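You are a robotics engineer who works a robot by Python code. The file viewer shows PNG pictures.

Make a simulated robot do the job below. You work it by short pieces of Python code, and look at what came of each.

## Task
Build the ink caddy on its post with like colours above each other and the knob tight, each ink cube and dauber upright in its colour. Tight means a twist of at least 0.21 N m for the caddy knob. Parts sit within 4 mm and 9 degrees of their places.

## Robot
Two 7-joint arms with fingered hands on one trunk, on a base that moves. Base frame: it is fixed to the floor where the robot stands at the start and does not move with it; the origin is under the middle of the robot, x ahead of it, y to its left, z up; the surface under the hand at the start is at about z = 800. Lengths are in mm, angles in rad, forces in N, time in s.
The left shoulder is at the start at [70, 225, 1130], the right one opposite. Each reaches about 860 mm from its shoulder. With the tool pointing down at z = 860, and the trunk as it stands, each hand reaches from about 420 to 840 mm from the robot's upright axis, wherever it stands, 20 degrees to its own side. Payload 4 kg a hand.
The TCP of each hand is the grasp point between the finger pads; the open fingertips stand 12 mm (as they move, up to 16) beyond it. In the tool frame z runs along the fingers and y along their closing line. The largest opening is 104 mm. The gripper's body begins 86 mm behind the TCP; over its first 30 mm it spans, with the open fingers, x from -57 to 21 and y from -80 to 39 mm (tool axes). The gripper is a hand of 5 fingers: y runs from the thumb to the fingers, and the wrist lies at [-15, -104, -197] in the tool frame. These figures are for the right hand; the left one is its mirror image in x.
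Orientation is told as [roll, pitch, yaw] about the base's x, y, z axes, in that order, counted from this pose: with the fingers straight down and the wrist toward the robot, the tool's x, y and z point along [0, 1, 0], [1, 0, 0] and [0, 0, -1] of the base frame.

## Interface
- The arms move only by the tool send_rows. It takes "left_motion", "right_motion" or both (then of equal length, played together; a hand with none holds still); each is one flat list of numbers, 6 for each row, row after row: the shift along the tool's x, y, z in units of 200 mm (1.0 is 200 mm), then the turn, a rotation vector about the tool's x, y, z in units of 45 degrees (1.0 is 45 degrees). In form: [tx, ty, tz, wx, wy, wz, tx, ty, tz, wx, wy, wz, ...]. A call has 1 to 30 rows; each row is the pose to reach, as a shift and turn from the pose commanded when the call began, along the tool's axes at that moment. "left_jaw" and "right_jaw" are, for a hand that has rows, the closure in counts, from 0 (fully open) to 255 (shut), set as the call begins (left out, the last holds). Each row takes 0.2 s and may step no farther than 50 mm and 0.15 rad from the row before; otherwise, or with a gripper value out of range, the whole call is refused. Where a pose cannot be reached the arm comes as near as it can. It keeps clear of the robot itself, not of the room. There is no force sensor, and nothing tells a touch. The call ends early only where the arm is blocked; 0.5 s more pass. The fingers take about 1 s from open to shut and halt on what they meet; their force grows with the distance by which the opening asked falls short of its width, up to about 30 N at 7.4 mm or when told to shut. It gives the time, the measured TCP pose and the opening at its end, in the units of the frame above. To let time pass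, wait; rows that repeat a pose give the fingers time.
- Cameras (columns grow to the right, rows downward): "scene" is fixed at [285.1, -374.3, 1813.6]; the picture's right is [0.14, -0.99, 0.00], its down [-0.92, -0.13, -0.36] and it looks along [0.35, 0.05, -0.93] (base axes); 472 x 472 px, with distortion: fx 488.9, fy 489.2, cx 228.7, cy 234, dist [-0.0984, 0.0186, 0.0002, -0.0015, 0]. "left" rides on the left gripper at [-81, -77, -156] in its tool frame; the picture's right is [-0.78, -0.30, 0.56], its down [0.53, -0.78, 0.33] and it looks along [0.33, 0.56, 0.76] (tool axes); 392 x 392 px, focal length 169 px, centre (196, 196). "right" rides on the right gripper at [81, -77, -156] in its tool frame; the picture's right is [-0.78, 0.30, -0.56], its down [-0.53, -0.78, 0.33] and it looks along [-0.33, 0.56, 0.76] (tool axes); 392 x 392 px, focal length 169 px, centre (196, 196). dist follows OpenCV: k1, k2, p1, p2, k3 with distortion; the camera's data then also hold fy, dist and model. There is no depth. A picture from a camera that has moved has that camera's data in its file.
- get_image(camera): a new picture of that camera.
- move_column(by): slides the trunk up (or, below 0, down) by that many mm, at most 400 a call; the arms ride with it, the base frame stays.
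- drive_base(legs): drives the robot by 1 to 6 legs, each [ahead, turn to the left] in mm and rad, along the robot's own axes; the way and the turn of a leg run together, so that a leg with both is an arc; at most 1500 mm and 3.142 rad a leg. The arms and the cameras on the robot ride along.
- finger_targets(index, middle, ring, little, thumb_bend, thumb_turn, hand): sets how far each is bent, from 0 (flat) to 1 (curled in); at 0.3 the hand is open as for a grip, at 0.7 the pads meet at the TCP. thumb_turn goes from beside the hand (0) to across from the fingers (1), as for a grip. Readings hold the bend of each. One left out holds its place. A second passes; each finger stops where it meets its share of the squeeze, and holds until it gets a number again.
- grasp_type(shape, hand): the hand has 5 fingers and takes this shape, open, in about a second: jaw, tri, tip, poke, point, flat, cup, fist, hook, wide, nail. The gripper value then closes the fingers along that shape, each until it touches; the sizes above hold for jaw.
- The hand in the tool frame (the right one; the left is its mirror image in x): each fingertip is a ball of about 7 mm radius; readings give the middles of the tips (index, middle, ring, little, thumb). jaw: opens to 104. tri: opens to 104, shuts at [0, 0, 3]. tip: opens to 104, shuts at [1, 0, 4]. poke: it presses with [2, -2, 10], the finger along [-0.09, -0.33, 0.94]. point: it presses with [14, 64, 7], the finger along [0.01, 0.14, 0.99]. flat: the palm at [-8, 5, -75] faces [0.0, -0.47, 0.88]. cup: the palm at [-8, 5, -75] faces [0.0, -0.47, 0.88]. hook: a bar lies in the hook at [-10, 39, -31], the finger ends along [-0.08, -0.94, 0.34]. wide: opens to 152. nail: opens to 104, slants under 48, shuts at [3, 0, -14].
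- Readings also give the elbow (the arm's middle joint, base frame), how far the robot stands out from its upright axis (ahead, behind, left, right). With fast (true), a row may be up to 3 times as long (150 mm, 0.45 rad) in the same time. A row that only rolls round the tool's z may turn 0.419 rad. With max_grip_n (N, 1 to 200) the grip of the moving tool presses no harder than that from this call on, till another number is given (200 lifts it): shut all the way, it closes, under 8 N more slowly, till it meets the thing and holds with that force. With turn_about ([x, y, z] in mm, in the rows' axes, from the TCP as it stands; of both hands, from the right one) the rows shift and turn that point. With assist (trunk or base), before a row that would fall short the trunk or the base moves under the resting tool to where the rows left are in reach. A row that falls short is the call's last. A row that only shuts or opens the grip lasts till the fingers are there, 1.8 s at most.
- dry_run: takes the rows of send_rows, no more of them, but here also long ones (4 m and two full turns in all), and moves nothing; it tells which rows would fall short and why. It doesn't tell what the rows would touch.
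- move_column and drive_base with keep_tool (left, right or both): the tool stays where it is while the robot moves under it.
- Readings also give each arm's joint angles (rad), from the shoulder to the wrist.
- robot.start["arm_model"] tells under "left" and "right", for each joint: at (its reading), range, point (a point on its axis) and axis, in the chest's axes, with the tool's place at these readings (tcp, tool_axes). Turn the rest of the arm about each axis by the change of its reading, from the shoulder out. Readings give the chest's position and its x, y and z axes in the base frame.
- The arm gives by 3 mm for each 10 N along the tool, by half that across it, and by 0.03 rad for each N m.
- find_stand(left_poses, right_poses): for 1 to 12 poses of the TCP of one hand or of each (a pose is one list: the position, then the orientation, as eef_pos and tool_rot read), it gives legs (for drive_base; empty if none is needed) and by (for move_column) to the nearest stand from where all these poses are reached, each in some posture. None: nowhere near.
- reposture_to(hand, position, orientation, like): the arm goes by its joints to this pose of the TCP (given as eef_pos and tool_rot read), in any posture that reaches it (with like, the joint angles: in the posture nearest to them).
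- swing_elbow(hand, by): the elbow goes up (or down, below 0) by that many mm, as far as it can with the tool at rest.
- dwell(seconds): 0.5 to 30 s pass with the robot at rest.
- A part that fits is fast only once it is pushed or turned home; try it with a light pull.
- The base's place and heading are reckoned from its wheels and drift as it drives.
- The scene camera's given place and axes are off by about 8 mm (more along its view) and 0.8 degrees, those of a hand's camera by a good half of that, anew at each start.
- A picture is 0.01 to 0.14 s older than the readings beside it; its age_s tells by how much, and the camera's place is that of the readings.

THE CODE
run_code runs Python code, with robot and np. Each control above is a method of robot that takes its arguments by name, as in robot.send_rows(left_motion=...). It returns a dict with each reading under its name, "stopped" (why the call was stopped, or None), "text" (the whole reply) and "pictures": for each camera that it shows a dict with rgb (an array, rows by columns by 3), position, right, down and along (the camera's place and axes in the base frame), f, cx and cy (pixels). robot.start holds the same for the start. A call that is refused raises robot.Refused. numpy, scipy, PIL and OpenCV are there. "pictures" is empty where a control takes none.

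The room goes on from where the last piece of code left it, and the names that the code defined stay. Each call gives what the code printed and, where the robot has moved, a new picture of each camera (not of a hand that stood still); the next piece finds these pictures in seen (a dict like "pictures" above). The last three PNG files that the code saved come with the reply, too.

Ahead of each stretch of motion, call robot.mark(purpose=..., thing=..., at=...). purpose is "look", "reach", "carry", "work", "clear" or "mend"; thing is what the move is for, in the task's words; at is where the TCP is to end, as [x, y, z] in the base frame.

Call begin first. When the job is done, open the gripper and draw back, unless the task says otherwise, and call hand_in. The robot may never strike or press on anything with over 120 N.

Request:
begin()

```text
The code runs in /workdir/runs/start0.
time_s: 0.0
left_eef_pos: [571.2, -60.5, 1097.3]
left_tool_rot: [-0.001, 0.0, 0.0]
left_finger_gap: 103.4
left_shape: jaw
left_bend: [0.3, 0.3, 0.3, 0.3, 0.3, 0.97]
left_fingertips: [[-6.3, 58.3, 2.7], [10.9, 59.1, 4.1], [28.7, 60.0, 0.0], [42.6, 56.9, -18.6], [0.5, -58.5, 1.8]]
left_joint angles: [1.913, 0.129, -1.504, 1.44, -1.873, 1.559, -1.84]
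left_elbow: [378.3, 248.2, 1242.9]
right_eef_pos: [376.0, -482.0, 1070.6]
right_tool_rot: [0.004, 0.0, 0.003]
right_finger_gap: 103.8
right_shape: jaw
right_bend: [0.3, 0.3, 0.3, 0.3, 0.3, 0.97]
right_fingertips: [[6.7, 56.7, 3.4], [-10.3, 59.1, 4.4], [-27.8, 59.9, -0.4], [-42.3, 57.3, -18.8], [0.3, -59.3, 2.3]]
right_joint angles: [0.794, 2.147, -0.663, 2.058, 1.948, -0.927, 0.119]
right_elbow: [-39.9, -509.2, 1261.5]
trunk travel left (down, up): [-625.0, 315.0]
robot x, y, heading: [-3.9, 2.2, 0.0]
stands out: [647.0, 270.0, 309.0, 579.0]
chest position: [0.5, 0.5, 1129.2]
chest axes: [[1.0, 0.0, -0.0001], [0.0, 1.0, 0.0002], [0.0001, -0.0002, 1.0]]
at 0 s; pictures: scene, right, left
```

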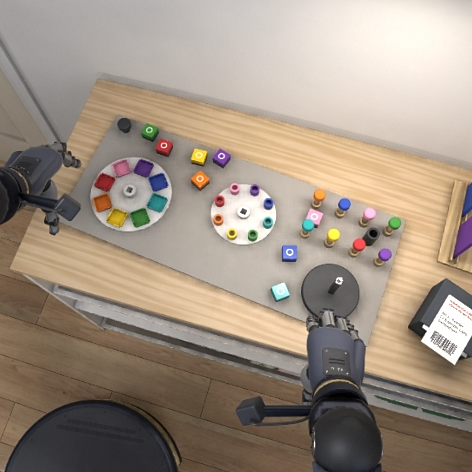

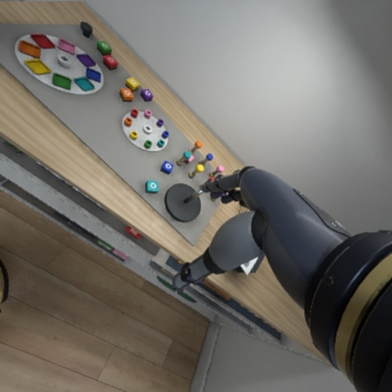

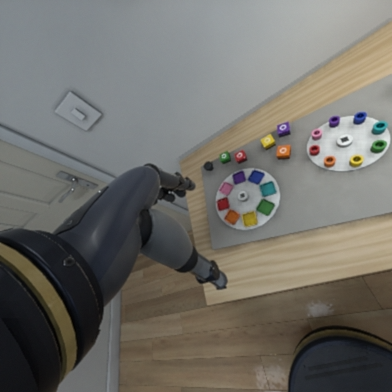

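```python
import numpy as np, cv2, json
from PIL import Image
print(robot.start.keys())
for k,v in robot.start.items():
    if k not in ('pictures','text'):
        print(k, v)
P=robot.start['pictures']
for c in P:
    print(c,{k:v for k,v in P[c].items() if k!='rgb'})
def crop(pic,x0,y0,x1,y1,s,name):
    im=Image.fromarray(np.asarray(pic['rgb']).astype(np.uint8)).crop((x0,y0,x1,y1)).resize(((x1-x0)*s,(y1-y0)*s),Image.BICUBIC)
    im.save(name)
crop(P['scene'],80,100,250,250,6,'a.png')
crop(P['scene'],200,160,410,330,5,'b.png')
```

```text
dict_keys(['stopped', 'text', 'time_s', 'left_eef_pos', 'left_tool_rot', 'left_finger_gap', 'left_shape', 'left_bend', 'left_fingertips', 'left_joint angles', 'left_elbow', 'right_eef_pos', 'right_tool_rot', 'right_finger_gap', 'right_shape', 'right_bend', 'right_fingertips', 'right_joint angles', 'right_elbow', 'trunk travel left (down, up)', 'robot x, y, heading', 'stands out', 'chest position', 'chest axes', 'pictures', 'arm_model'])
stopped None
time_s 0.0
left_eef_pos [571.2, -60.5, 1097.3]
left_tool_rot [-0.001, 0.0, 0.0]
left_finger_gap 103.4
left_shape jaw
left_bend [0.3, 0.3, 0.3, 0.3, 0.3, 0.97]
left_fingertips [[-6.3, 58.3, 2.7], [10.9, 59.1, 4.1], [28.7, 60.0, 0.0], [42.6, 56.9, -18.6], [0.5, -58.5, 1.8]]
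left_joint angles [1.913, 0.129, -1.504, 1.44, -1.873, 1.559, -1.84]
left_elbow [378.3, 248.2, 1242.9]
right_eef_pos [376.0, -482.0, 1070.6]
right_tool_rot [0.004, 0.0, 0.003]
right_finger_gap 103.8
right_shape jaw
right_bend [0.3, 0.3, 0.3, 0.3, 0.3, 0.97]
right_fingertips [[6.7, 56.7, 3.4], [-10.3, 59.1, 4.4], [-27.8, 59.9, -0.4], [-42.3, 57.3, -18.8], [0.3, -59.3, 2.3]]
right_joint angles [0.794, 2.147, -0.663, 2.058, 1.948, -0.927, 0.119]
right_elbow [-39.9, -509.2, 1261.5]
trunk travel left (down, up) [-625.0, 315.0]
robot x, y, heading [-3.9, 2.2, 0.0]
stands out [647.0, 270.0, 309.0, 579.0]
chest position [0.5, 0.5, 1129.2]
chest axes [[1.0, 0.0, -0.0001], [0.0, 1.0, 0.0002], [0.0001, -0.0002, 1.0]]
arm_model {'left': {'at': [1.91358, 0.12985, -1.5036, 1.43972, -1.87187, 1.55788, -1.8394], 'range': [[-1.15192, 2.96706], [-0.40143, 2.56563], [-2.56563, 2.56563], [0.03491, 2.51327], [-2.86234, 2.86234], [-2.00713, 2.00713], [-3.00197, 3.00197]], 'point': [[69.8, 155.2, 0.0], [69.8, 225.2, 0.0], [162.3, 238.0, 33.0], [380.0, 248.2, 112.2], [420.1, 157.7, 133.4], [466.6, -45.5, 164.9], [499.7, -45.4, 120.9]], 'axis': [[0.0, -1.0, 0.0002], [-0.3363, 0.0002, 0.9418], [-0.9338, -0.1295, -0.3334], [0.3437, -0.0667, -0.9367], [-0.2204, 0.9639, -0.1495], [0.7698, 0.266, 0.5802], [-0.6018, -0.0003, 0.7987]], 'slides': [False, False, False, False, False, False, False], 'tcp': [571.0, -60.4, -32.4], 'tool_axes': [[-0.0006, 1.0, -0.0001], [1.0, 0.0006, -0.0001], [-0.0001, -0.0001, -1.0]]}, 'right': {'at': [0.79412, 2.14745, -0.6634, 2.05739, 1.94709, -0.9266, 0.11798], 'range': [[-1.15192, 2.96706], [-0.40143, 2.56563], [-2.56563, 2.56563], [0.03491, 2.51327], [-2.86234, 2.86234], [-2.00713, 2.00713], [-3.00197, 3.00197]], 'point': [[69.8, -154.8, 0.1], [69.8, -224.8, 0.1], [31.3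, -307.8, 38.0], [-40.1, -508.1, 130.3], [60.4, -516.6, 138.7], [270.2, -496.5, 138.4], [303.3, -496.5, 94.5]], 'axis': [[0.0, -1.0, 0.0002], [-0.7008, -0.0001, -0.7134], [-0.389, -0.8382, 0.3823], [-0.0396, 0.4298, 0.9021], [0.9955, 0.0952, -0.0017], [0.0951, -0.993, 0.0699], [0.6018, 0.0014, -0.7987]], 'slides': [False, False, False, False, False, False, False], 'tcp': [374.6, -481.3, -58.8], 'tool_axes': [[-0.001, 1.0, 0.001], [1.0, 0.001, 0.0], [0.0, 0.001, -1.0]]}}
scene {'position': array([ 285.1, -374.3, 1813.6]), 'right': array([ 0.1434, -0.9897,  0.    ]), 'down': array([-0.9242, -0.1339, -0.3577]), 'along': array([ 0.354 ,  0.0513, -0.9338]), 'f': 488.9, 'cx': 228.7, 'cy': 234.0, 'fy': 489.2, 'dist': array([-0.0984,  0.0186,  0.0002, -0.0015,  0.    ]), 'model': 'radial', 'age_s': 0.036}
right {'position': array([ 296.6, -401.3, 1226.7]), 'right': array([ 0.2988, -0.7758,  0.5557]), 'down': array([-0.7756, -0.5367, -0.3322]), 'along': array([ 0.556 , -0.3318, -0.7621]), 'f': 168.7, 'cx': 196.0, 'cy': 196.0, 'age_s': 0.041}
left {'position': array([ 493.7, -141.3, 1254.2]), 'right': array([-0.2953, -0.7755, -0.5579]), 'down': array([-0.777 ,  0.5348, -0.3321]), 'along': array([ 0.5559,  0.3354, -0.7605]), 'f': 168.7, 'cx': 196.0, 'cy': 196.0, 'age_s': 0.047}
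at 0 s; pictures: a.png, b.png
```

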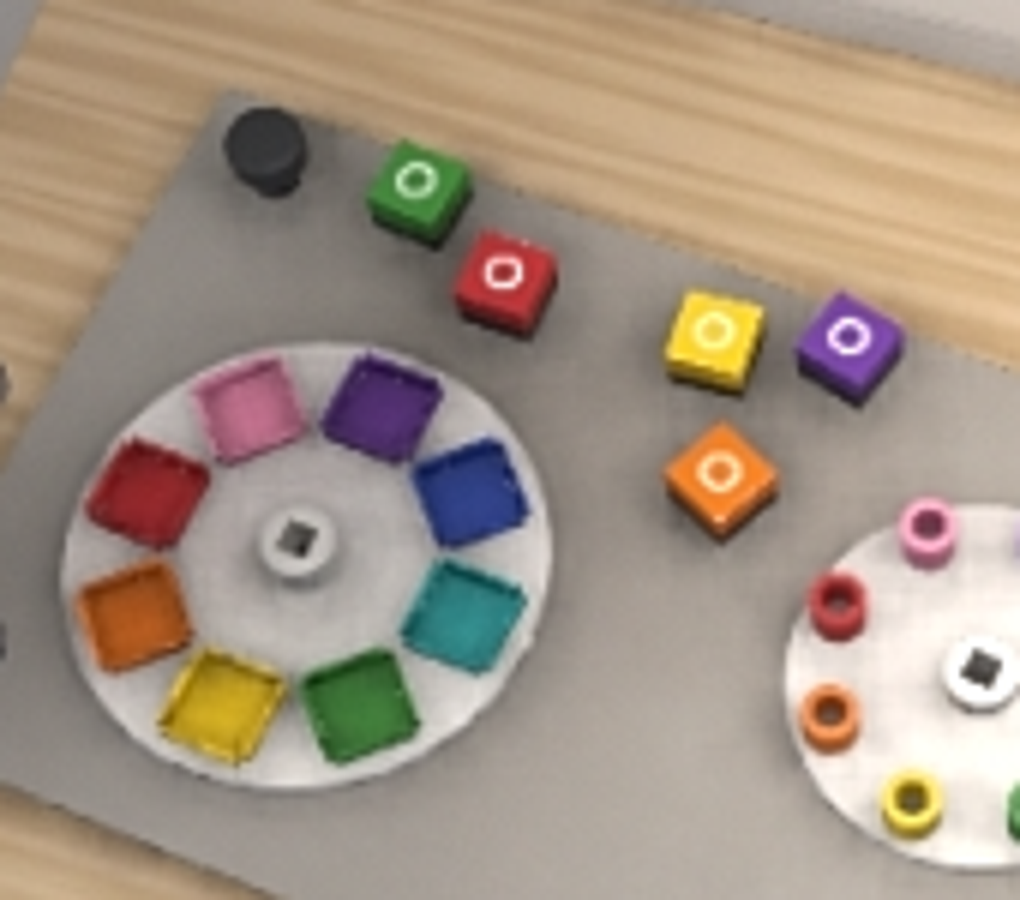

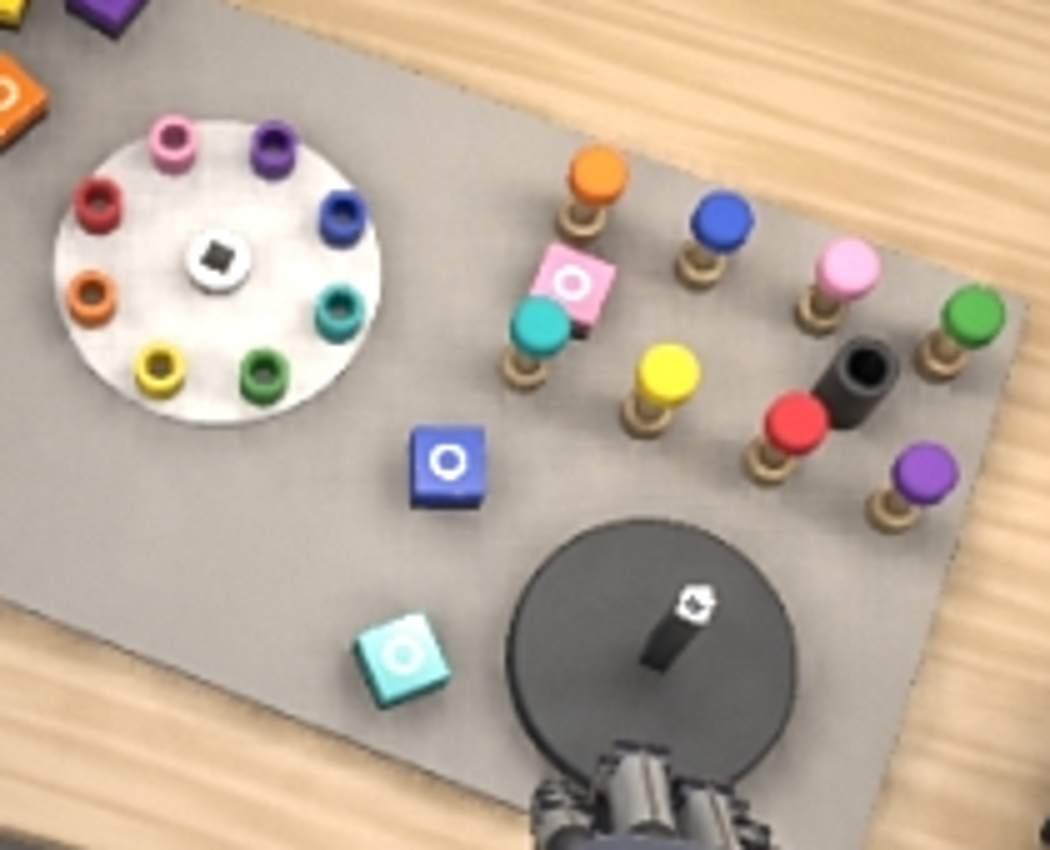

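```python
def crop(pic,x0,y0,x1,y1,s,name,gam=1.0,grid=None):
    a=np.asarray(pic['rgb']).astype(np.float32)/255
    a=(a**gam*255).astype(np.uint8)
    im=Image.fromarray(a).crop((x0,y0,x1,y1)).resize(((x1-x0)*s,(y1-y0)*s),Image.LANCZOS)
    im.save(name)
crop(P['right'],110,90,240,230,8,'a.png')
crop(P['left'],190,100,392,240,6,'b.png')
crop(P['scene'],290,180,410,330,8,'c.png',0.7)
```

```text
at 0 s; pictures: a.png, b.png, c.png
```

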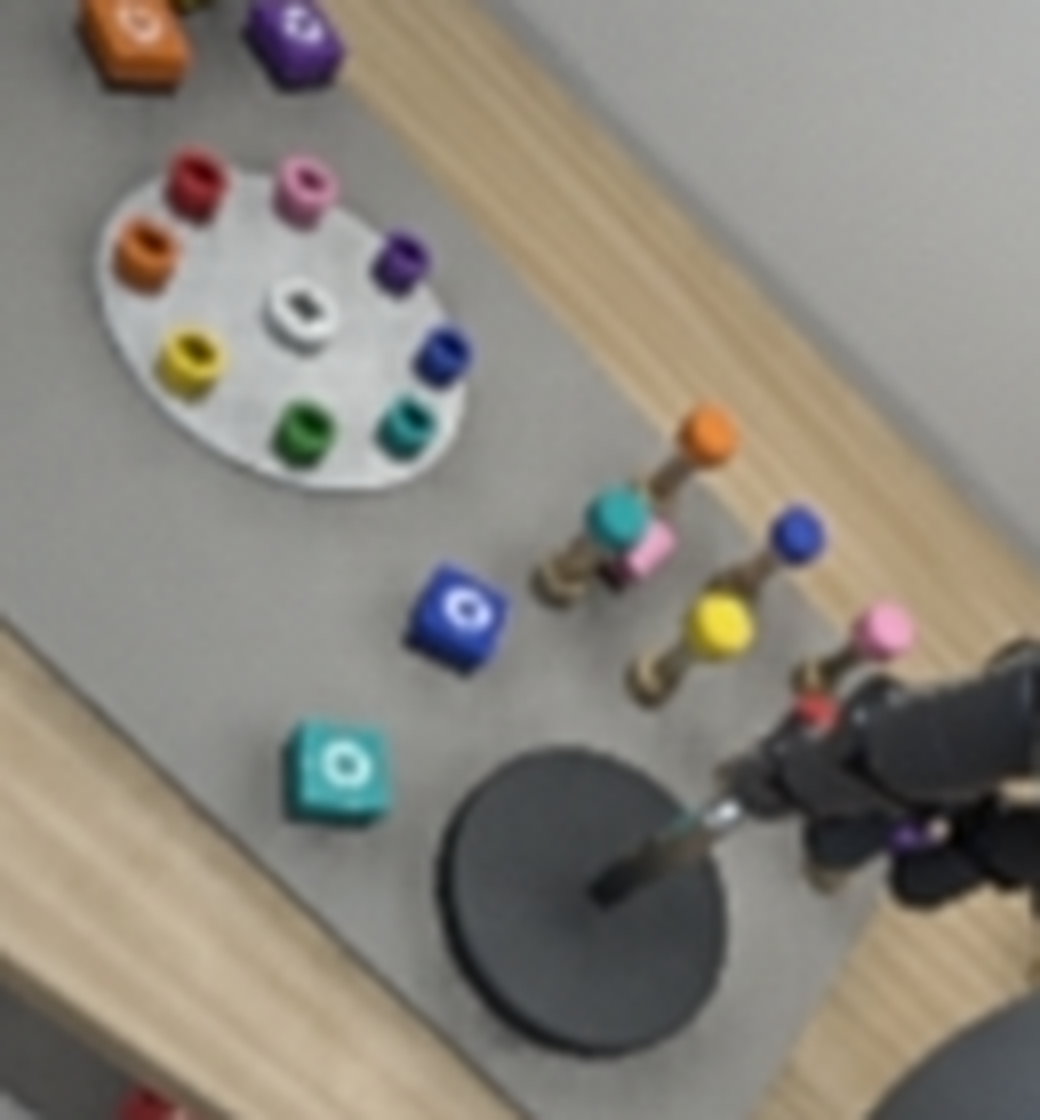

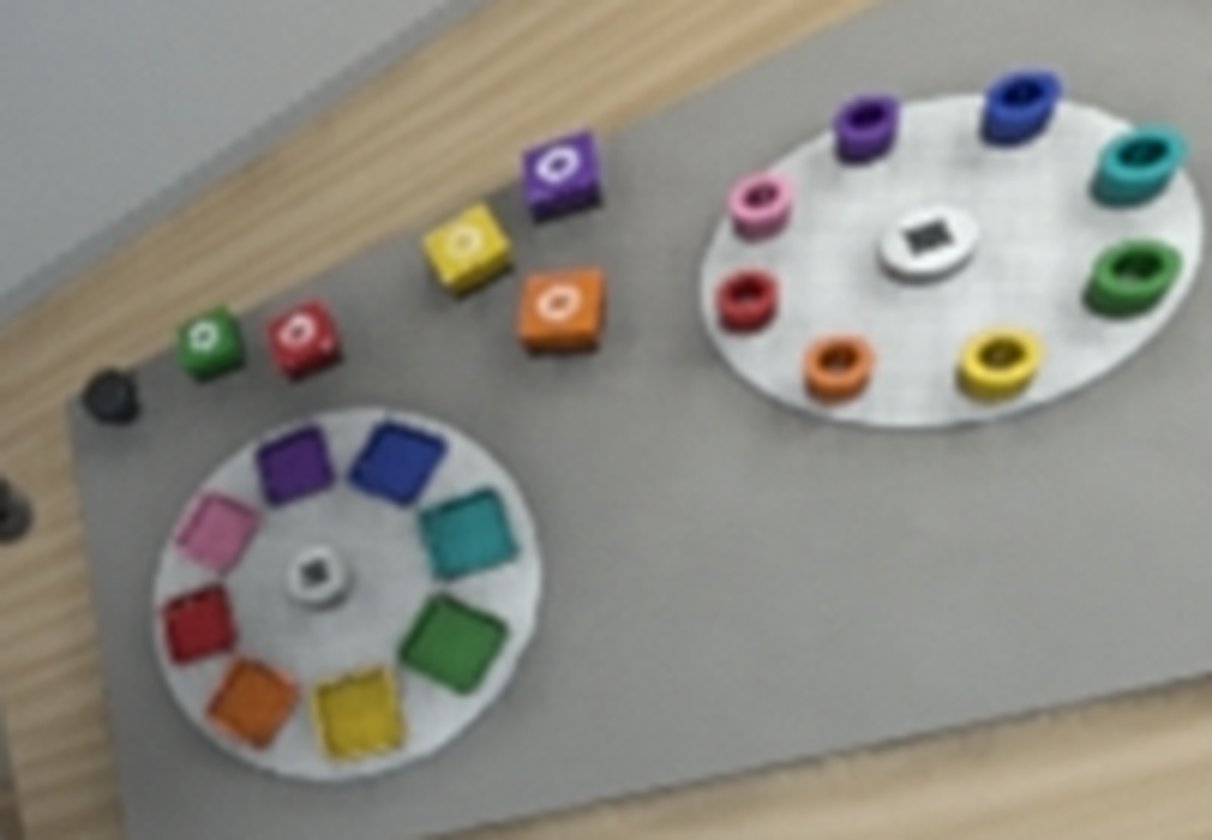

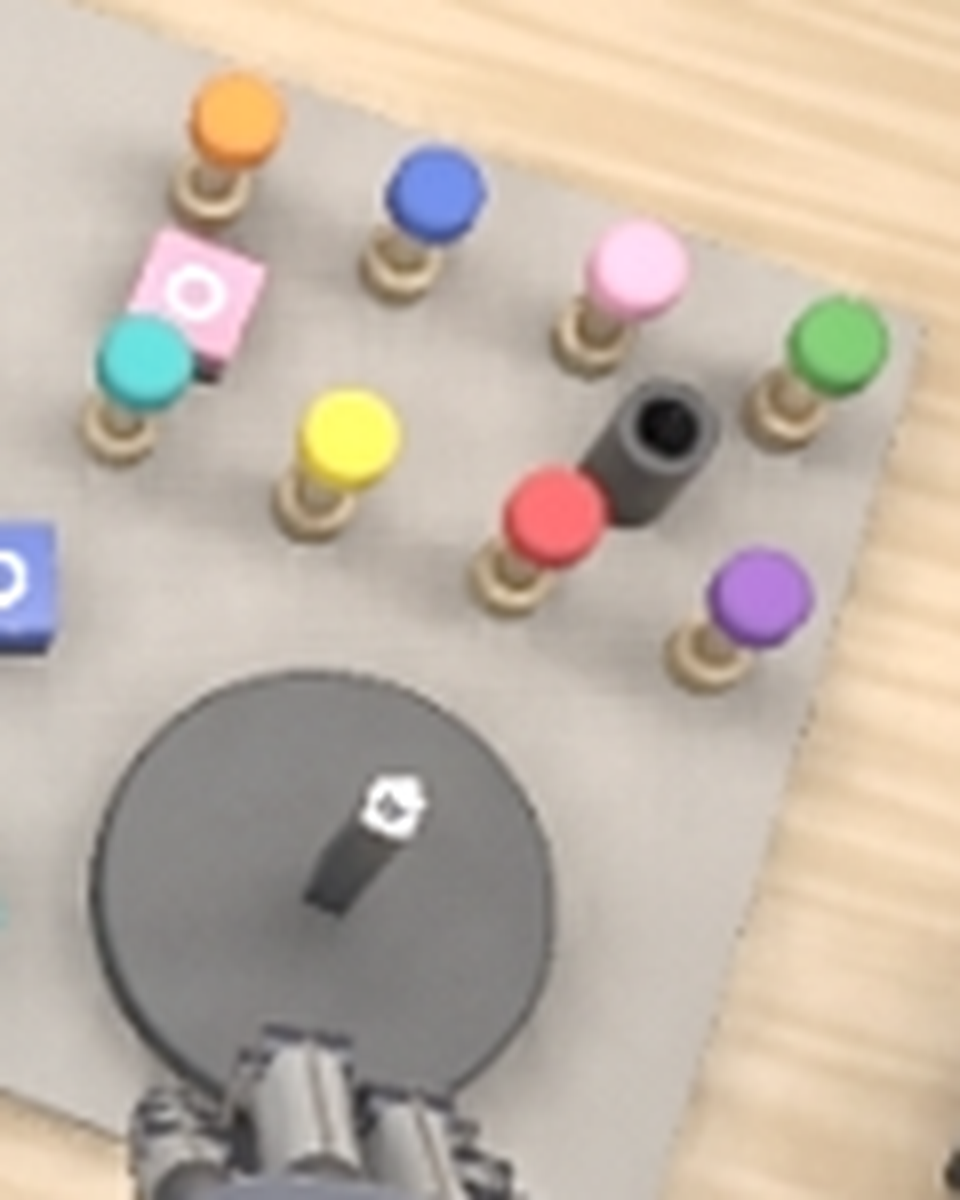

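```python
import pickle, os
from scipy.spatial.transform import Rotation as Rot
from scipy.optimize import least_squares
np.set_printoptions(precision=1,suppress=True,linewidth=160)
def camR(c):
    R=np.array([c['right'],c['down'],c['along']],float).T
    u,s,vt=np.linalg.svd(R); return u@vt
def proj(c,X):
    X=np.atleast_2d(np.asarray(X,float))
    q=(X-np.asarray(c['position']))@camR(c)
    x=q[:,0]/q[:,2]; y=q[:,1]/q[:,2]
    if 'dist' in c:
        k1,k2,p1,p2,k3=c['dist']; r2=x*x+y*y
        g=1+k1*r2+k2*r2*r2+k3*r2**3
        x,y=x*g+2*p1*x*y+p2*(r2+2*x*x), y*g+p1*(r2+2*y*y)+2*p2*x*y
    return np.stack([c['f']*x+c['cx'],c.get('fy',c['f'])*y+c['cy']],1)
def ray(c,uv):
    uv=np.atleast_2d(np.asarray(uv,float))
    if 'dist' in c:
        K=np.array([[c['f'],0,c['cx']],[0,c['fy'],c['cy']],[0,0,1]])
        n=cv2.undistortPoints(uv.reshape(-1,1,2),K,np.asarray(c['dist'],float)).reshape(-1,2)
    else:
        n=(uv-[c['cx'],c['cy']])/c['f']
    d=np.c_[n,np.ones(len(n))]@camR(c).T
    return d/np.linalg.norm(d,axis=1)[:,None]
def onz(c,uv,z):
    d=ray(c,uv); p=np.asarray(c['position'])
    return p+d*((z-p[2])/d[:,2])[:,None]
def tri(obs):
    A=np.zeros((3,3));b=np.zeros(3)
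    for c,uv in obs:
        d=ray(c,uv)[0]; M=np.eye(3)-np.outer(d,d); A+=M; b+=M@np.asarray(c['position'])
    X=np.linalg.solve(A,b)
    return X,[proj(c,X)[0]-uv for c,uv in obs]
S0,R0,L0=P['scene'],P['right'],P['left']
# crop coordinates -> continuous pixel coords (pixel edge convention)
sa=lambda x,y:np.array([80+x/6,100+y/6]); sb=lambda x,y:np.array([200+x/5,160+y/5]); sc=lambda x,y:np.array([290+x/8,180+y/8])
ra=lambda x,y:np.array([110+x/8,90+y/8]); lb=lambda x,y:np.array([190+x/6,100+y/6])
pts={
'hubL':[(S0,sa(297,539)),(L0,lb(315,573))],
'hubU':[(S0,sb(217,258)),(L0,lb(928,237)),(R0,ra(303,306))],
'c_green':[(S0,sa(416,180)),(L0,lb(204,336))],
'c_red':[(S0,sa(503,272)),(L0,lb(297,333))],
'c_yellow':[(S0,sa(713,330)),(L0,lb(463,243))],
'c_purple':[(S0,sa(848,336)),(L0,lb(557,165)),(R0,ra(301,22))],
'c_orange':[(S0,sa(719,472)),(L0,lb(558,302)),(R0,ra(141,22))],
'c_blue':[(S0,sb(449,461)),(R0,ra(466,609))],
'c_teal':[(S0,sb(403,654)),(R0,ra(345,764))],
'knob':[(S0,sa(265,146)),(L0,lb(108,394))],
'd_orange':[(S0,sc(238,117)),(R0,ra(709,433))],
'd_blue':[(S0,sc(437,190)),(R0,ra(799,533))],
'd_pink':[(S0,sc(638,265)),(R0,ra(886,628))],
'd_teal':[(S0,sc(146,358)),(R0,ra(619,514))],
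'd_yellow':[(S0,sc(351,433)),(R0,ra(722,624))],
'post_top':[(S0,sc(393,805)),(R0,ra(728,810))],
'base':[(S0,sc(326,900)),(R0,ra(603,892))],
}
for k,o in pts.items():
    X,r=tri(o); print(k,X,np.array(r).ravel())
```

```text
hubL [739.2 -78.6 797.2] [ 0.7  2.7 -1.8 -1.3]
hubU [ 716.6 -345.8  807.6] [ 0.3  3.3 -2.6 -0.8  0.6 -0.5]
c_green [912.7 -89.7 789.4] [ 1.3  1.4 -1.3 -0.1]
c_red [ 871.8 -134.2  792.8] [ 1.2  1.8 -1.5 -0.4]
c_yellow [ 848.3 -223.9  805.5] [ 0.9  2.5 -1.9 -0.9]
c_purple [ 850.8 -275.5  808. ] [ 0.2  2.8 -2.1 -0.3  0.9  0. ]
c_orange [ 784.9 -236.   808.1] [ 0.5  2.8 -2.1 -0.6  0.7 -0.2]
c_blue [ 648.9 -459.5  792.3] [ 0.6  0.2 -0.4 -0.3]
c_teal [ 560.4 -449.7  786.3] [ 0.9  0.2 -0.6 -0.4]
knob [928.  -20.2 780.1] [ 1.1  0.8 -0.9  0.1]
d_orange [ 777.9 -508.2  834.5] [ 0.3  0.1 -0.2 -0.1]
d_blue [ 762.7 -565.2  836. ] [ 0.6  0.3 -0.3 -0.3]
d_pink [ 746.5 -621.2  839.2] [ 0.7  0.4 -0.3 -0.4]
d_teal [ 701.9 -488.7  834.9] [ 0.3  0.1 -0.2 -0.1]
d_yellow [ 686.9 -546.8  836.7] [ 1.   0.4 -0.4 -0.5]
post_top [ 569.  -555.6  886.5] [ 1.3  0.9 -0.6 -0.9]
base [ 565.5 -555.5  804.5] [ 1.2  0.8 -0.6 -0.8]
at 0 s; pictures: none, as the robot has not moved
```

```python
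import time
print(os.cpu_count())
print(robot.start['text'][:1500])
for n,uv in dict(frontL=(10,268),frontR=(472,394),backL=(98,80),backR=(472,172),matBL=(117,116),matBR=(405,220),matFR=(372,347),base=(100,402),baseR=(179,470)).items():
    print(n,onz(S0,uv,795 if 'base' not in n else 200))
crop(S0,0,0,472,472,2,'a.png')
crop(R0,0,0,392,392,3,'b.png',0.7)
crop(L0,0,0,392,392,3,'c.png',0.7)
```

```text
2
time_s: 0.0
left_eef_pos: [571.2, -60.5, 1097.3]
left_tool_rot: [-0.001, 0.0, 0.0]
left_finger_gap: 103.4
left_shape: jaw
left_bend: [0.3, 0.3, 0.3, 0.3, 0.3, 0.97]
left_fingertips: [[-6.3, 58.3, 2.7], [10.9, 59.1, 4.1], [28.7, 60.0, 0.0], [42.6, 56.9, -18.6], [0.5, -58.5, 1.8]]
left_joint angles: [1.913, 0.129, -1.504, 1.44, -1.873, 1.559, -1.84]
left_elbow: [378.3, 248.2, 1242.9]
right_eef_pos: [376.0, -482.0, 1070.6]
right_tool_rot: [0.004, 0.0, 0.003]
right_finger_gap: 103.8
right_shape: jaw
right_bend: [0.3, 0.3, 0.3, 0.3, 0.3, 0.97]
right_fingertips: [[6.7, 56.7, 3.4], [-10.3, 59.1, 4.4], [-27.8, 59.9, -0.4], [-42.3, 57.3, -18.8], [0.3, -59.3, 2.3]]
right_joint angles: [0.794, 2.147, -0.663, 2.058, 1.948, -0.927, 0.119]
right_elbow: [-39.9, -509.2, 1261.5]
trunk travel left (down, up): [-625.0, 315.0]
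robot x, y, heading: [-3.9, 2.2, 0.0]
stands out: [647.0, 270.0, 309.0, 579.0]
chest position: [0.5, 0.5, 1129.2]
chest axes: [[1.0, 0.0, -0.0001], [0.0, 1.0, 0.0002], [0.0001, -0.0002, 1.0]]
frontL [[522.2 148.9 795. ]]
frontR [[ 395.7 -862.5  795. ]]
backL [[1044.4   76.7  795. ]]
backR [[ 914.2 -877.4  795. ]]
matBL [[942.2   1.3 795. ]]
matBR [[ 763.1 -712.9  795. ]]
matFR [[ 465.4 -649.2  795. ]]
base [[273.9  36.2 200. ]]
baseR [[ 114.6 -246.7  200. ]]
at 0 s; pictures: a.png, b.png, c.png
```

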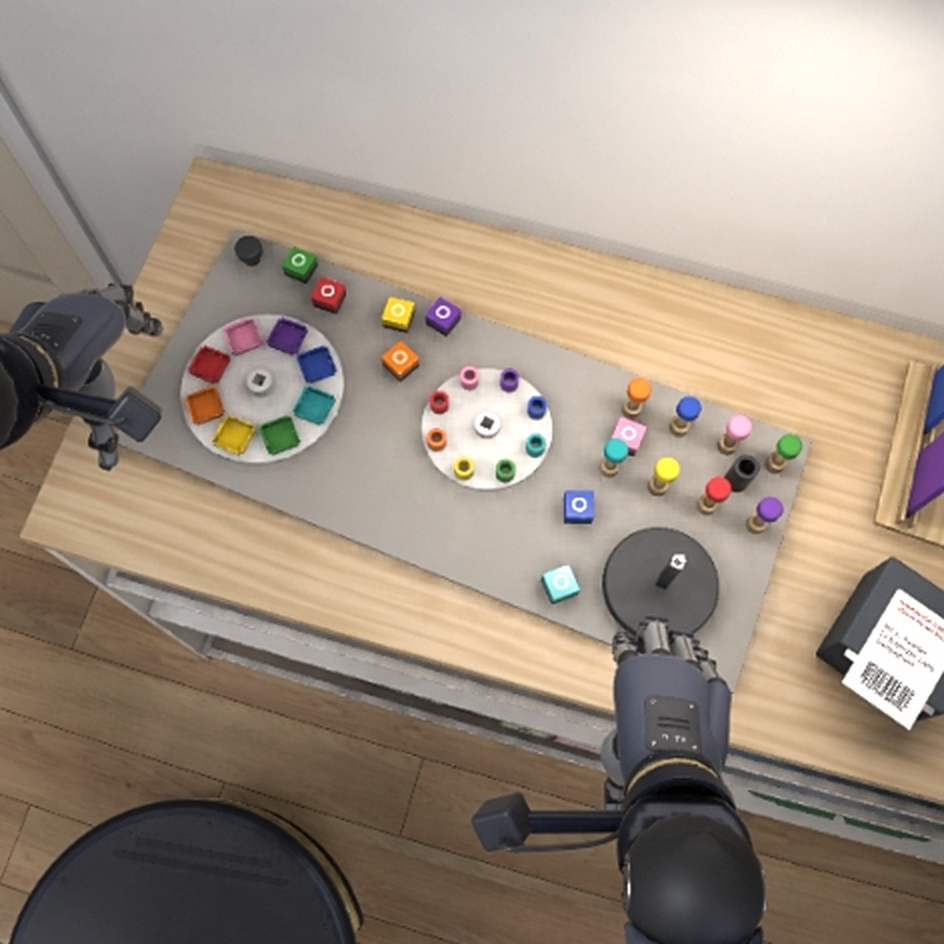

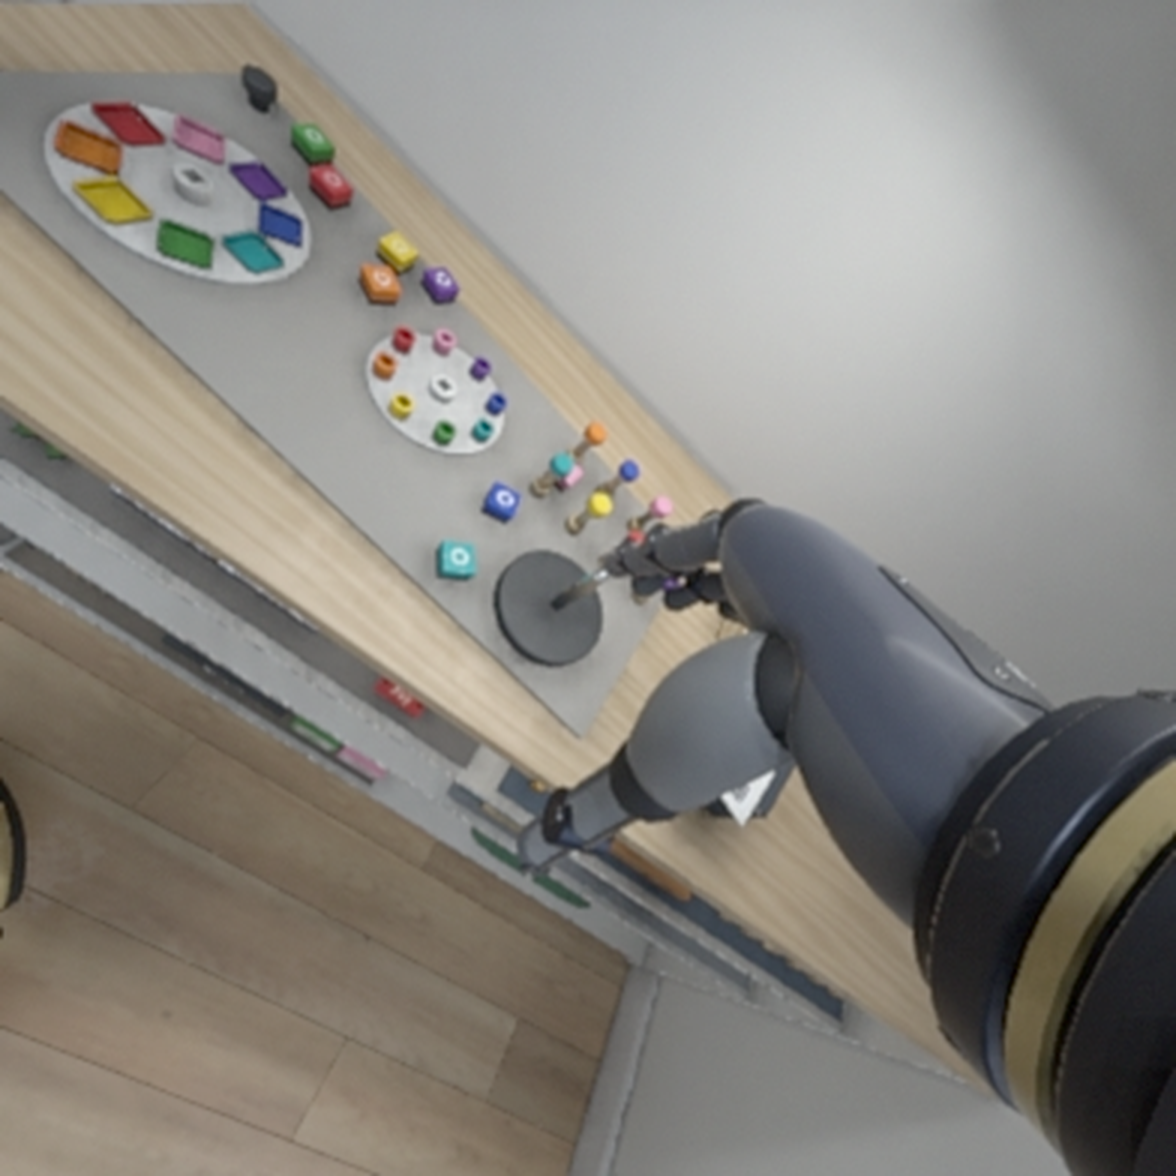

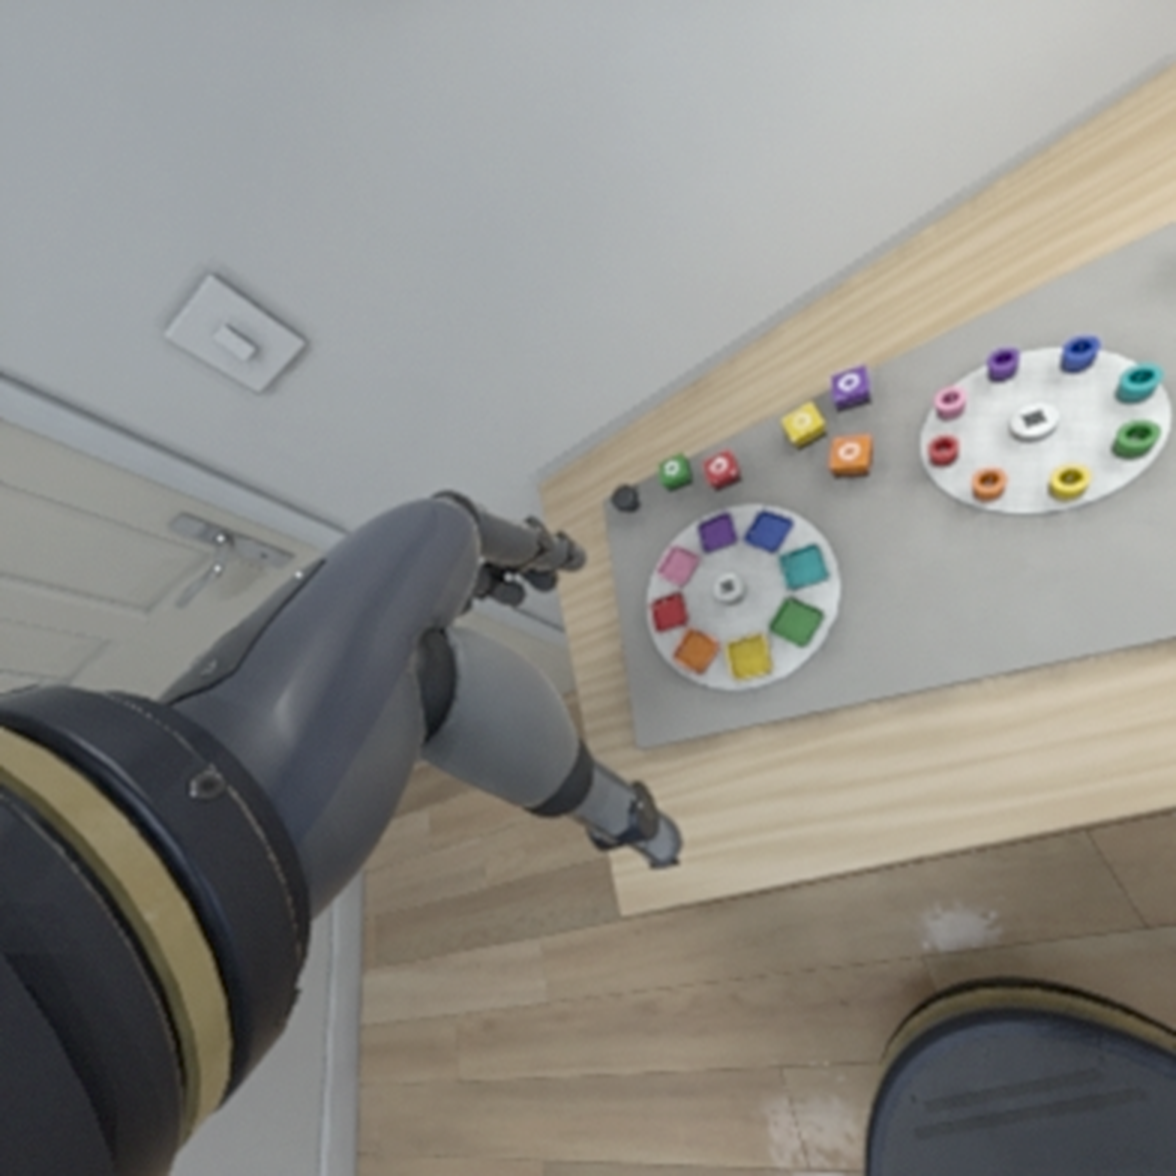

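```python
src = r'''
import numpy as np, cv2
from PIL import Image
from scipy.spatial.transform import Rotation as Rot
COL=['red','orange','yellow','green','teal','blue','purple','pink']   # counter-clockwise seen from above
_t=np.linspace(0,2*np.pi,28,endpoint=False); CIR=np.c_[np.cos(_t),np.sin(_t),0*_t]*1.0042
_t=np.linspace(0,2*np.pi,72,endpoint=False); CIRB=np.c_[np.cos(_t),np.sin(_t),0*_t]*1.0006
SQ=np.array([[1,1,0],[-1,1,0],[-1,-1,0],[1,-1,0]],float)
EZ=np.array([0,0,1.])
def Rz(a):
    c,s=np.cos(a),np.sin(a); return np.array([[c,-s,0],[s,c,0],[0,0,1.]])
class Cam:
    def __init__(s,pos,R,c):
        s.p=pos; s.R=R; s.f=c['f']; s.fy=c.get('fy',c['f']); s.cx=c['cx']; s.cy=c['cy']; s.d=c.get('dist',None)
    def __call__(s,X):
        q=(np.atleast_2d(X)-s.p)@s.R; z=np.maximum(q[:,2],5); x=q[:,0]/z; y=q[:,1]/z
        if s.d is not None:
            k1,k2,p1,p2,k3=s.d; r2=x*x+y*y; g=1+k1*r2+k2*r2*r2
            x,y=x*g+2*p1*x*y+p2*(r2+2*x*x), y*g+p1*(r2+2*y*y)+2*p2*x*y
        return np.stack([s.f*x+s.cx,s.fy*y+s.cy],1)
    def dict(s):
        d=dict(position=s.p,right=s.R[:,0],down=s.R[:,1],along=s.R[:,2],f=s.f,cx=s.cx,cy=s.cy)
        if s.d is not None: d['dist']=s.d; d['fy']=s.fy
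        return d
class Pen:
    """collects polygons of one rigid thing, given in its own frame"""
    def __init__(s,cam,o,R,name):
        s.cam=cam; s.o=o; s.R=R; s.n=name; s.eye=(cam.p-o)@R; s.out=[]
    def P(s,X): return s.cam(X@s.R.T+s.o)
    def add(s,l,uv): s.out.append((s.n+'/'+l,uv))
    def disc(s,l,c,r,z): s.add(l,s.P((CIRB if r>40 else CIR)*r+[c[0],c[1],z]))
    def cyl(s,l,c,r,z0,z1,top=True,r1=None):
        C=CIRB if r>40 else CIR
        a=s.P(C*r+[c[0],c[1],z0]); b=s.P(C*(r if r1 is None else r1)+[c[0],c[1],z1])
        s.add(l+'s',cv2.convexHull(np.r_[a,b].astype(np.float32))[:,0].astype(float))
        if top and s.eye[2]>z1: s.add(l+'t',b)
    def box(s,l,c,h,z0,z1,a=0,top=True):
        q=SQ@Rz(a).T*h+[c[0],c[1],0]; A=s.P(q+EZ*z0); B=s.P(q+EZ*z1); cc=np.array([c[0],c[1],0])
        for i in range(4):
            j=(i+1)%4; m=(q[i]+q[j])/2
            if (m-cc)@(s.eye-m)>0: s.add(l+'s%d'%i,np.array([A[i],A[j],B[j],B[i]]))
        if top and s.eye[2]>z1: s.add(l+'t',B)
    def hole(s,l,q,z0,z1):
        A=s.P(q+EZ*z0); B=s.P(q+EZ*z1); s.add(l+'w',B)
        ar,I=cv2.intersectConvexConvex(A.astype(np.float32),B.astype(np.float32))
        if ar>1e-3 and I is not None and len(I)>2: s.add(l+'f',I[:,0].astype(float))
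    def order(s,cs): return np.argsort([-np.hypot(c[0]-s.eye[0],c[1]-s.eye[1]) for c in cs])
def d_cube(p,g):
    p.box('b',(0,0),g['cu_hb'],0,g['cu_zb'],top=False); p.box('l',(0,0),g['cu_h'],g['cu_zb'],g['cu_z'])
    p.disc('r',(0,0),g['cu_r1'],g['cu_z']); p.disc('lt',(0,0),g['cu_r0'],g['cu_z'])
def d_low(p,g):
    t=g['lo_t']; p.cyl('d',(0,0),g['lo_R'],0,t)
    cs=[(g['lo_r']*np.cos(i*np.pi/4),g['lo_r']*np.sin(i*np.pi/4)) for i in range(8)]+[(0,0)]
    for i in p.order(cs):
        c=cs[i]
        if i<8:
            p.box('p%d'%i,c,g['lo_ho'],t,t+g['lo_w'],i*np.pi/4)
            p.hole('p%d'%i,SQ@Rz(i*np.pi/4).T*g['lo_hi']+[c[0],c[1],0],t,t+g['lo_w'])
        else:
            p.cyl('h',c,g['hub_r'],t,g['lo_hz']); p.hole('h',SQ@Rz(g['lo_a']).T*g['hole_h'],0,g['lo_hz'])
def d_up(p,g):
    t=g['up_t']; p.cyl('d',(0,0),g['up_R'],0,t)
    cs=[(g['up_r']*np.cos(i*np.pi/4),g['up_r']*np.sin(i*np.pi/4)) for i in range(8)]+[(0,0)]
    for i in p.order(cs):
        c=cs[i]
        if i<8:
            p.cyl('p%d'%i,c,g['so_ro'],t,g['so_z']); p.hole('p%d'%i,CIR*g['so_ri']+[c[0],c[1],0],t,g['so_z'])
        else:
            p.cyl('h',c,g['hub_r'],t,g['up_hz']); p.hole('h',SQ@Rz(g['up_a']).T*g['hole_h'],0,g['up_hz'])
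def d_base(p,g): p.cyl('d',(0,0),g['ba_R'],0,g['ba_t'])
def d_post(p,g):
    p.box('p',(0,0),g['po_h'],g.get('po_from',g['ba_t']),g['po_z']); p.cyl('s',(0,0),g['st_r'],g['po_z'],g['st_z'])
def d_cup(p,g):
    p.cyl('c',(0,0),g['cp_ro'],0,g['cp_z']); p.hole('c',CIR*g['cp_ri'],0,g['cp_z'])
def d_dau(p,g,z0=None):
    p.cyl('m',(0,0),g['da_r'],g['cp_z']-1 if z0 is None else z0,g['da_z0'],top=False); p.cyl('h',(0,0),g['da_R'],g['da_z0'],g['da_z'])
def d_daucup(p,g): d_cup(p,g); d_dau(p,g)
def d_spacer(p,g):
    p.cyl('c',(0,0),g['sp_ro'],0,g['sp_z']); p.hole('c',CIR*g['sp_ri'],0,g['sp_z'])
def d_knob(p,g):
    p.cyl('m',(0,0),g['kn_r'],0,g['kn_z0'],top=False); p.cyl('h',(0,0),g['kn_R'],g['kn_z0'],g['kn_z'])
SS=6
class Term:
    """one region of one picture; draw(g) gives the polygons, far to near"""
    def __init__(s,img,draw,g,focus,pad=2.5,excl=None,sig='sig',name=''):
        s.draw=draw; s.sig=sig; s.name=name; s.ok=False
        polys=[uv for l,uv in draw(g) if any(l.startswith(f) for f in focus)]
        if not polys: return
        A=np.vstack(polys); H,W=img.shape[:2]; m=int(pad+4)
        x0=max(0,int(A[:,0].min())-m); y0=max(0,int(A[:,1].min())-m); x1=min(W,int(A[:,0].max())+m+1); y1=min(H,int(A[:,1].max())+m+1)
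        if x1-x0<6 or y1-y0<6: return
        s.box=(x0,y0,x1,y1); s.h=y1-y0; s.w=x1-x0; s.ss=SS if s.h*s.w<9000 else 4
        M=np.zeros((s.h,s.w),np.uint8)
        for uv in polys: cv2.fillPoly(M,[np.round((uv-[x0+.5,y0+.5])*16).astype(np.int32)],1,shift=4)
        M=cv2.distanceTransform(1-M,cv2.DIST_L2,3)<=pad
        if excl is not None: M&=~excl[y0:y1,x0:x1]
        # only pixels near drawn edges count
        L,_=s.labels(g); E=(cv2.dilate(L,np.ones((3,3),np.uint8))!=L).astype(np.float32)
        E=cv2.resize(E,(s.w,s.h),interpolation=cv2.INTER_AREA)>0
        M&=cv2.distanceTransform((~E).astype(np.uint8),cv2.DIST_L2,3)<=pad+.5
        s.M=M; s.I=img[y0:y1,x0:x1].astype(np.float32); s.y=s.I[M].astype(float)
        if M.sum()<25: return
        yy,xx=np.nonzero(M); s.uv=np.c_[(xx-xx.mean())/20,(yy-yy.mean())/20]
        s.pix=((np.arange(s.h*s.ss)//s.ss)[:,None]*s.w+(np.arange(s.w*s.ss)//s.ss)[None,:]).ravel()
        s.wt=np.ones(len(s.y)); s.ok=True; s.big=None
    def labels(s,g):
        L=np.zeros((s.h*s.ss,s.w*s.ss),np.uint8); ids={'bg':0}; o=np.array(s.box[:2])
        for l,uv in s.draw(g):
            q=(uv-o)*s.ss-.5
            lo=q.min(0); hi=q.max(0)
            if hi[0]<0 or hi[1]<0 or lo[0]>L.shape[1] or lo[1]>L.shape[0] or np.abs(q).max()>2e4: continue
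            c=q.mean(0); d=q-c; n=np.linalg.norm(d,axis=1)[:,None]; q=q-d/np.maximum(n,1e-6)*np.minimum(.5,n)
            cv2.fillPoly(L,[np.round(q*16).astype(np.int32)],ids.setdefault(l,len(ids)),shift=4)
        return L,ids
    def design(s,g):
        L,ids=s.labels(g); n=len(ids); N=s.h*s.w
        C=np.bincount(s.pix*n+L.ravel(),minlength=N*n).reshape(s.h,s.w,n).astype(np.float32)/s.ss**2
        C=cv2.GaussianBlur(C,(5,5),max(g[s.sig],.25)).reshape(s.h,s.w,n)[s.M]
        if s.big is None: s.big=[l for l,i in ids.items() if C[:,i].sum()>25]
        ex=[]
        for l in s.big:
            if l in ids:
                c=C[:,ids[l]]; u=s.uv-(c@s.uv)/max(c.sum(),1e-6); ex+= [c*u[:,0],c*u[:,1]]
                if c.sum()>250: ex+=[c*u[:,0]**2,c*u[:,1]**2,c*u[:,0]*u[:,1]]
        return (np.c_[C,np.array(ex).T] if ex else C).astype(float),n
    def model(s,g):
        A,n=s.design(g); Aw=A*s.wt[:,None]; mu=s.y.mean(0)
        lam=np.r_[np.full(n,.02),np.full(A.shape[1]-n,.05)]
        x=np.linalg.solve(Aw.T@Aw+np.diag(lam),Aw.T@((s.y-mu)*s.wt[:,None]))
        return A@x+mu
    def res(s,g): return ((s.model(g)-s.y)*s.wt[:,None]).ravel()
    def reweight(s,g,k=14):
        for _ in range(2):
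            e=np.linalg.norm(s.model(g)-s.y,axis=1)/1.73; s.wt=1/np.sqrt(1+(e/k)**2)
        s.rms=np.sqrt(np.mean(e**2)); s.sc=max(np.sqrt(np.mean((e*s.wt)**2)),2.5)
    def pic(s,g,z=6):
        J=s.I.copy(); J[s.M]=s.model(g); f=lambda a:cv2.resize(np.clip(a,0,255).astype(np.uint8),None,fx=z,fy=z,interpolation=cv2.INTER_CUBIC)
        A=f(s.I); B=A.copy(); L,_=s.labels(g); L=cv2.resize(L,(s.w*z,s.h*z),interpolation=cv2.INTER_NEAREST)
        E=np.zeros(L.shape,bool); E[1:]|=L[1:]!=L[:-1]; E[:,1:]|=L[:,1:]!=L[:,:-1]; B[E]=(0,255,0)
        return A,f(J),B
class Spy(dict):
    def __init__(s,d): super().__init__(d); s.used=set()
    def __getitem__(s,k): s.used.add(k); return dict.__getitem__(s,k)
def lin(t,g,free,step):
    sp=Spy(g); t.draw(sp); ks=[k for k in free if k in sp.used or k==t.sig]
    r=t.res(g); J=np.zeros((len(r),len(ks)))
    for i,k in enumerate(ks):
        h=step(k); v=g[k]; g[k]=v+h; a=t.res(g); g[k]=v-h; b=t.res(g); g[k]=v; J[:,i]=(a-b)/(2*h)
    w=1/(t.sc*4.)   # pixels and channels are not independent
    return ks,J*w,r*w
def step0(k):
    if k.startswith('sig'): return .06
    if k.endswith(('.rx','.ry','.rz')): return .0008
    if k.endswith(('.a','_a','.tx','.ty')): return .015
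    return .35
def solve(terms,g,free,prior,it=5,k=14,step=step0,verbose=False,damp=.02):
    terms=[t for t in terms if t.ok]; ix={k_:i for i,k_ in enumerate(free)}; n=len(free)
    for _ in range(it):
        H=np.zeros((n,n)); b=np.zeros(n)
        for t in terms:
            t.reweight(g,k); ks,J,r=lin(t,g,free,step); ii=[ix[q] for q in ks]
            H[np.ix_(ii,ii)]+=J.T@J; b[ii]+=J.T@r
        for q in free:
            mu,sg=prior.get(q,(g[q],30*step(q))); H[ix[q],ix[q]]+=1/sg**2; b[ix[q]]+=(g[q]-mu)/sg**2
        D=np.diag([damp/step(q)**2 for q in free])
        d=-np.linalg.solve(H+D,b)
        for q in free: g[q]+=d[ix[q]]
        mx=max(abs(d[ix[q]])/step(q) for q in free)
        if verbose: print('rms',np.round(np.mean([t.rms for t in terms]),2),'step',round(mx,2))
        if mx<.12: break
    sd=np.sqrt(np.diag(np.linalg.inv(H)))
    return dict(zip(free,sd))
def sheet(ims,name,W=1400):
    rows=[];x=0;y=0;h=0;pos=[]
    for a in ims:
        if x+a.shape[1]>W and x>0: x=0;y+=h+4;h=0
        pos.append((x,y)); x+=a.shape[1]+4; h=max(h,a.shape[0])
    S=np.zeros((y+h,max(p[0]+a.shape[1] for p,a in zip(pos,ims)),3),np.uint8)
    for (x,y),a in zip(pos,ims): S[y:y+a.shape[0],x:x+a.shape[1]]=a
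    Image.fromarray(S).save(name)
'''
open('vis.py','w').write(src); exec(src)
G=dict(z0=788., cu_h=16.5,cu_hb=16.,cu_zb=7.,cu_z=20.,cu_r1=8.5,cu_r0=5.,
 lo_t=4.,lo_R=96.,lo_r=70.,lo_ho=20.,lo_hi=18.,lo_w=5.,hub_r=14.,lo_hz=20.,lo_a=0.,hole_h=6.,
 up_t=4.,up_R=73.,up_r=60.,so_ro=10.5,so_ri=6.,so_z=18.,up_hz=14.,up_a=0.,
 ba_R=63.,ba_t=10.,po_h=5.,po_z=90.,st_r=4.,st_z=104.,
 cp_ro=10.,cp_ri=6.,cp_z=10.,da_r=5.,da_R=12.5,da_z0=48.,da_z=58.,sp_ro=12.5,sp_ri=8.,sp_z=50.,
 kn_r=9.,kn_R=16.,kn_z0=16.,kn_z=28.,sig_scene=.4,sig_left=.7,sig_right=.7)
# coloured centres of pockets and sockets in the scene picture
pk=dict(red=sa(148,492),orange=sa(133,615),yellow=sa(222,706),green=sa(360,705),teal=sa(464,614),blue=sa(472,492),purple=sa(381,408),pink=sa(249,410))
sk=dict(red=sb(98,202),orange=sb(91,295),yellow=sb(160,367),green=sb(265,374),teal=sb(340,310),blue=sb(343,213),purple=sb(274,145),pink=sb(174,139))
for nm,dd,z in (('low',pk,797),('up',sk,806)):
    X=np.array([onz(S0,dd[c],z)[0] for c in COL]); c=X.mean(0); d=X-c
    print(nm,c,np.hypot(d[:,0],d[:,1]),np.degrees(np.arctan2(d[:,1],d[:,0]))-45*np.arange(8))
```

```text
low [740.3 -79.2 797. ] [68.5 68.9 68.9 68.6 68.6 69.  68.4 68. ] [  75.3   75.3   75.9 -284.3 -283.9 -284.4 -284.  -284. ]
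up [ 727.  -344.2  806. ] [60.1 60.4 60.3 60.9 60.4 60.4 60.6 60.9] [  72.7   72.4   72.4 -287.6 -288.3 -286.9 -287.4 -288. ]
at 0 s; pictures: none, as the robot has not moved
```

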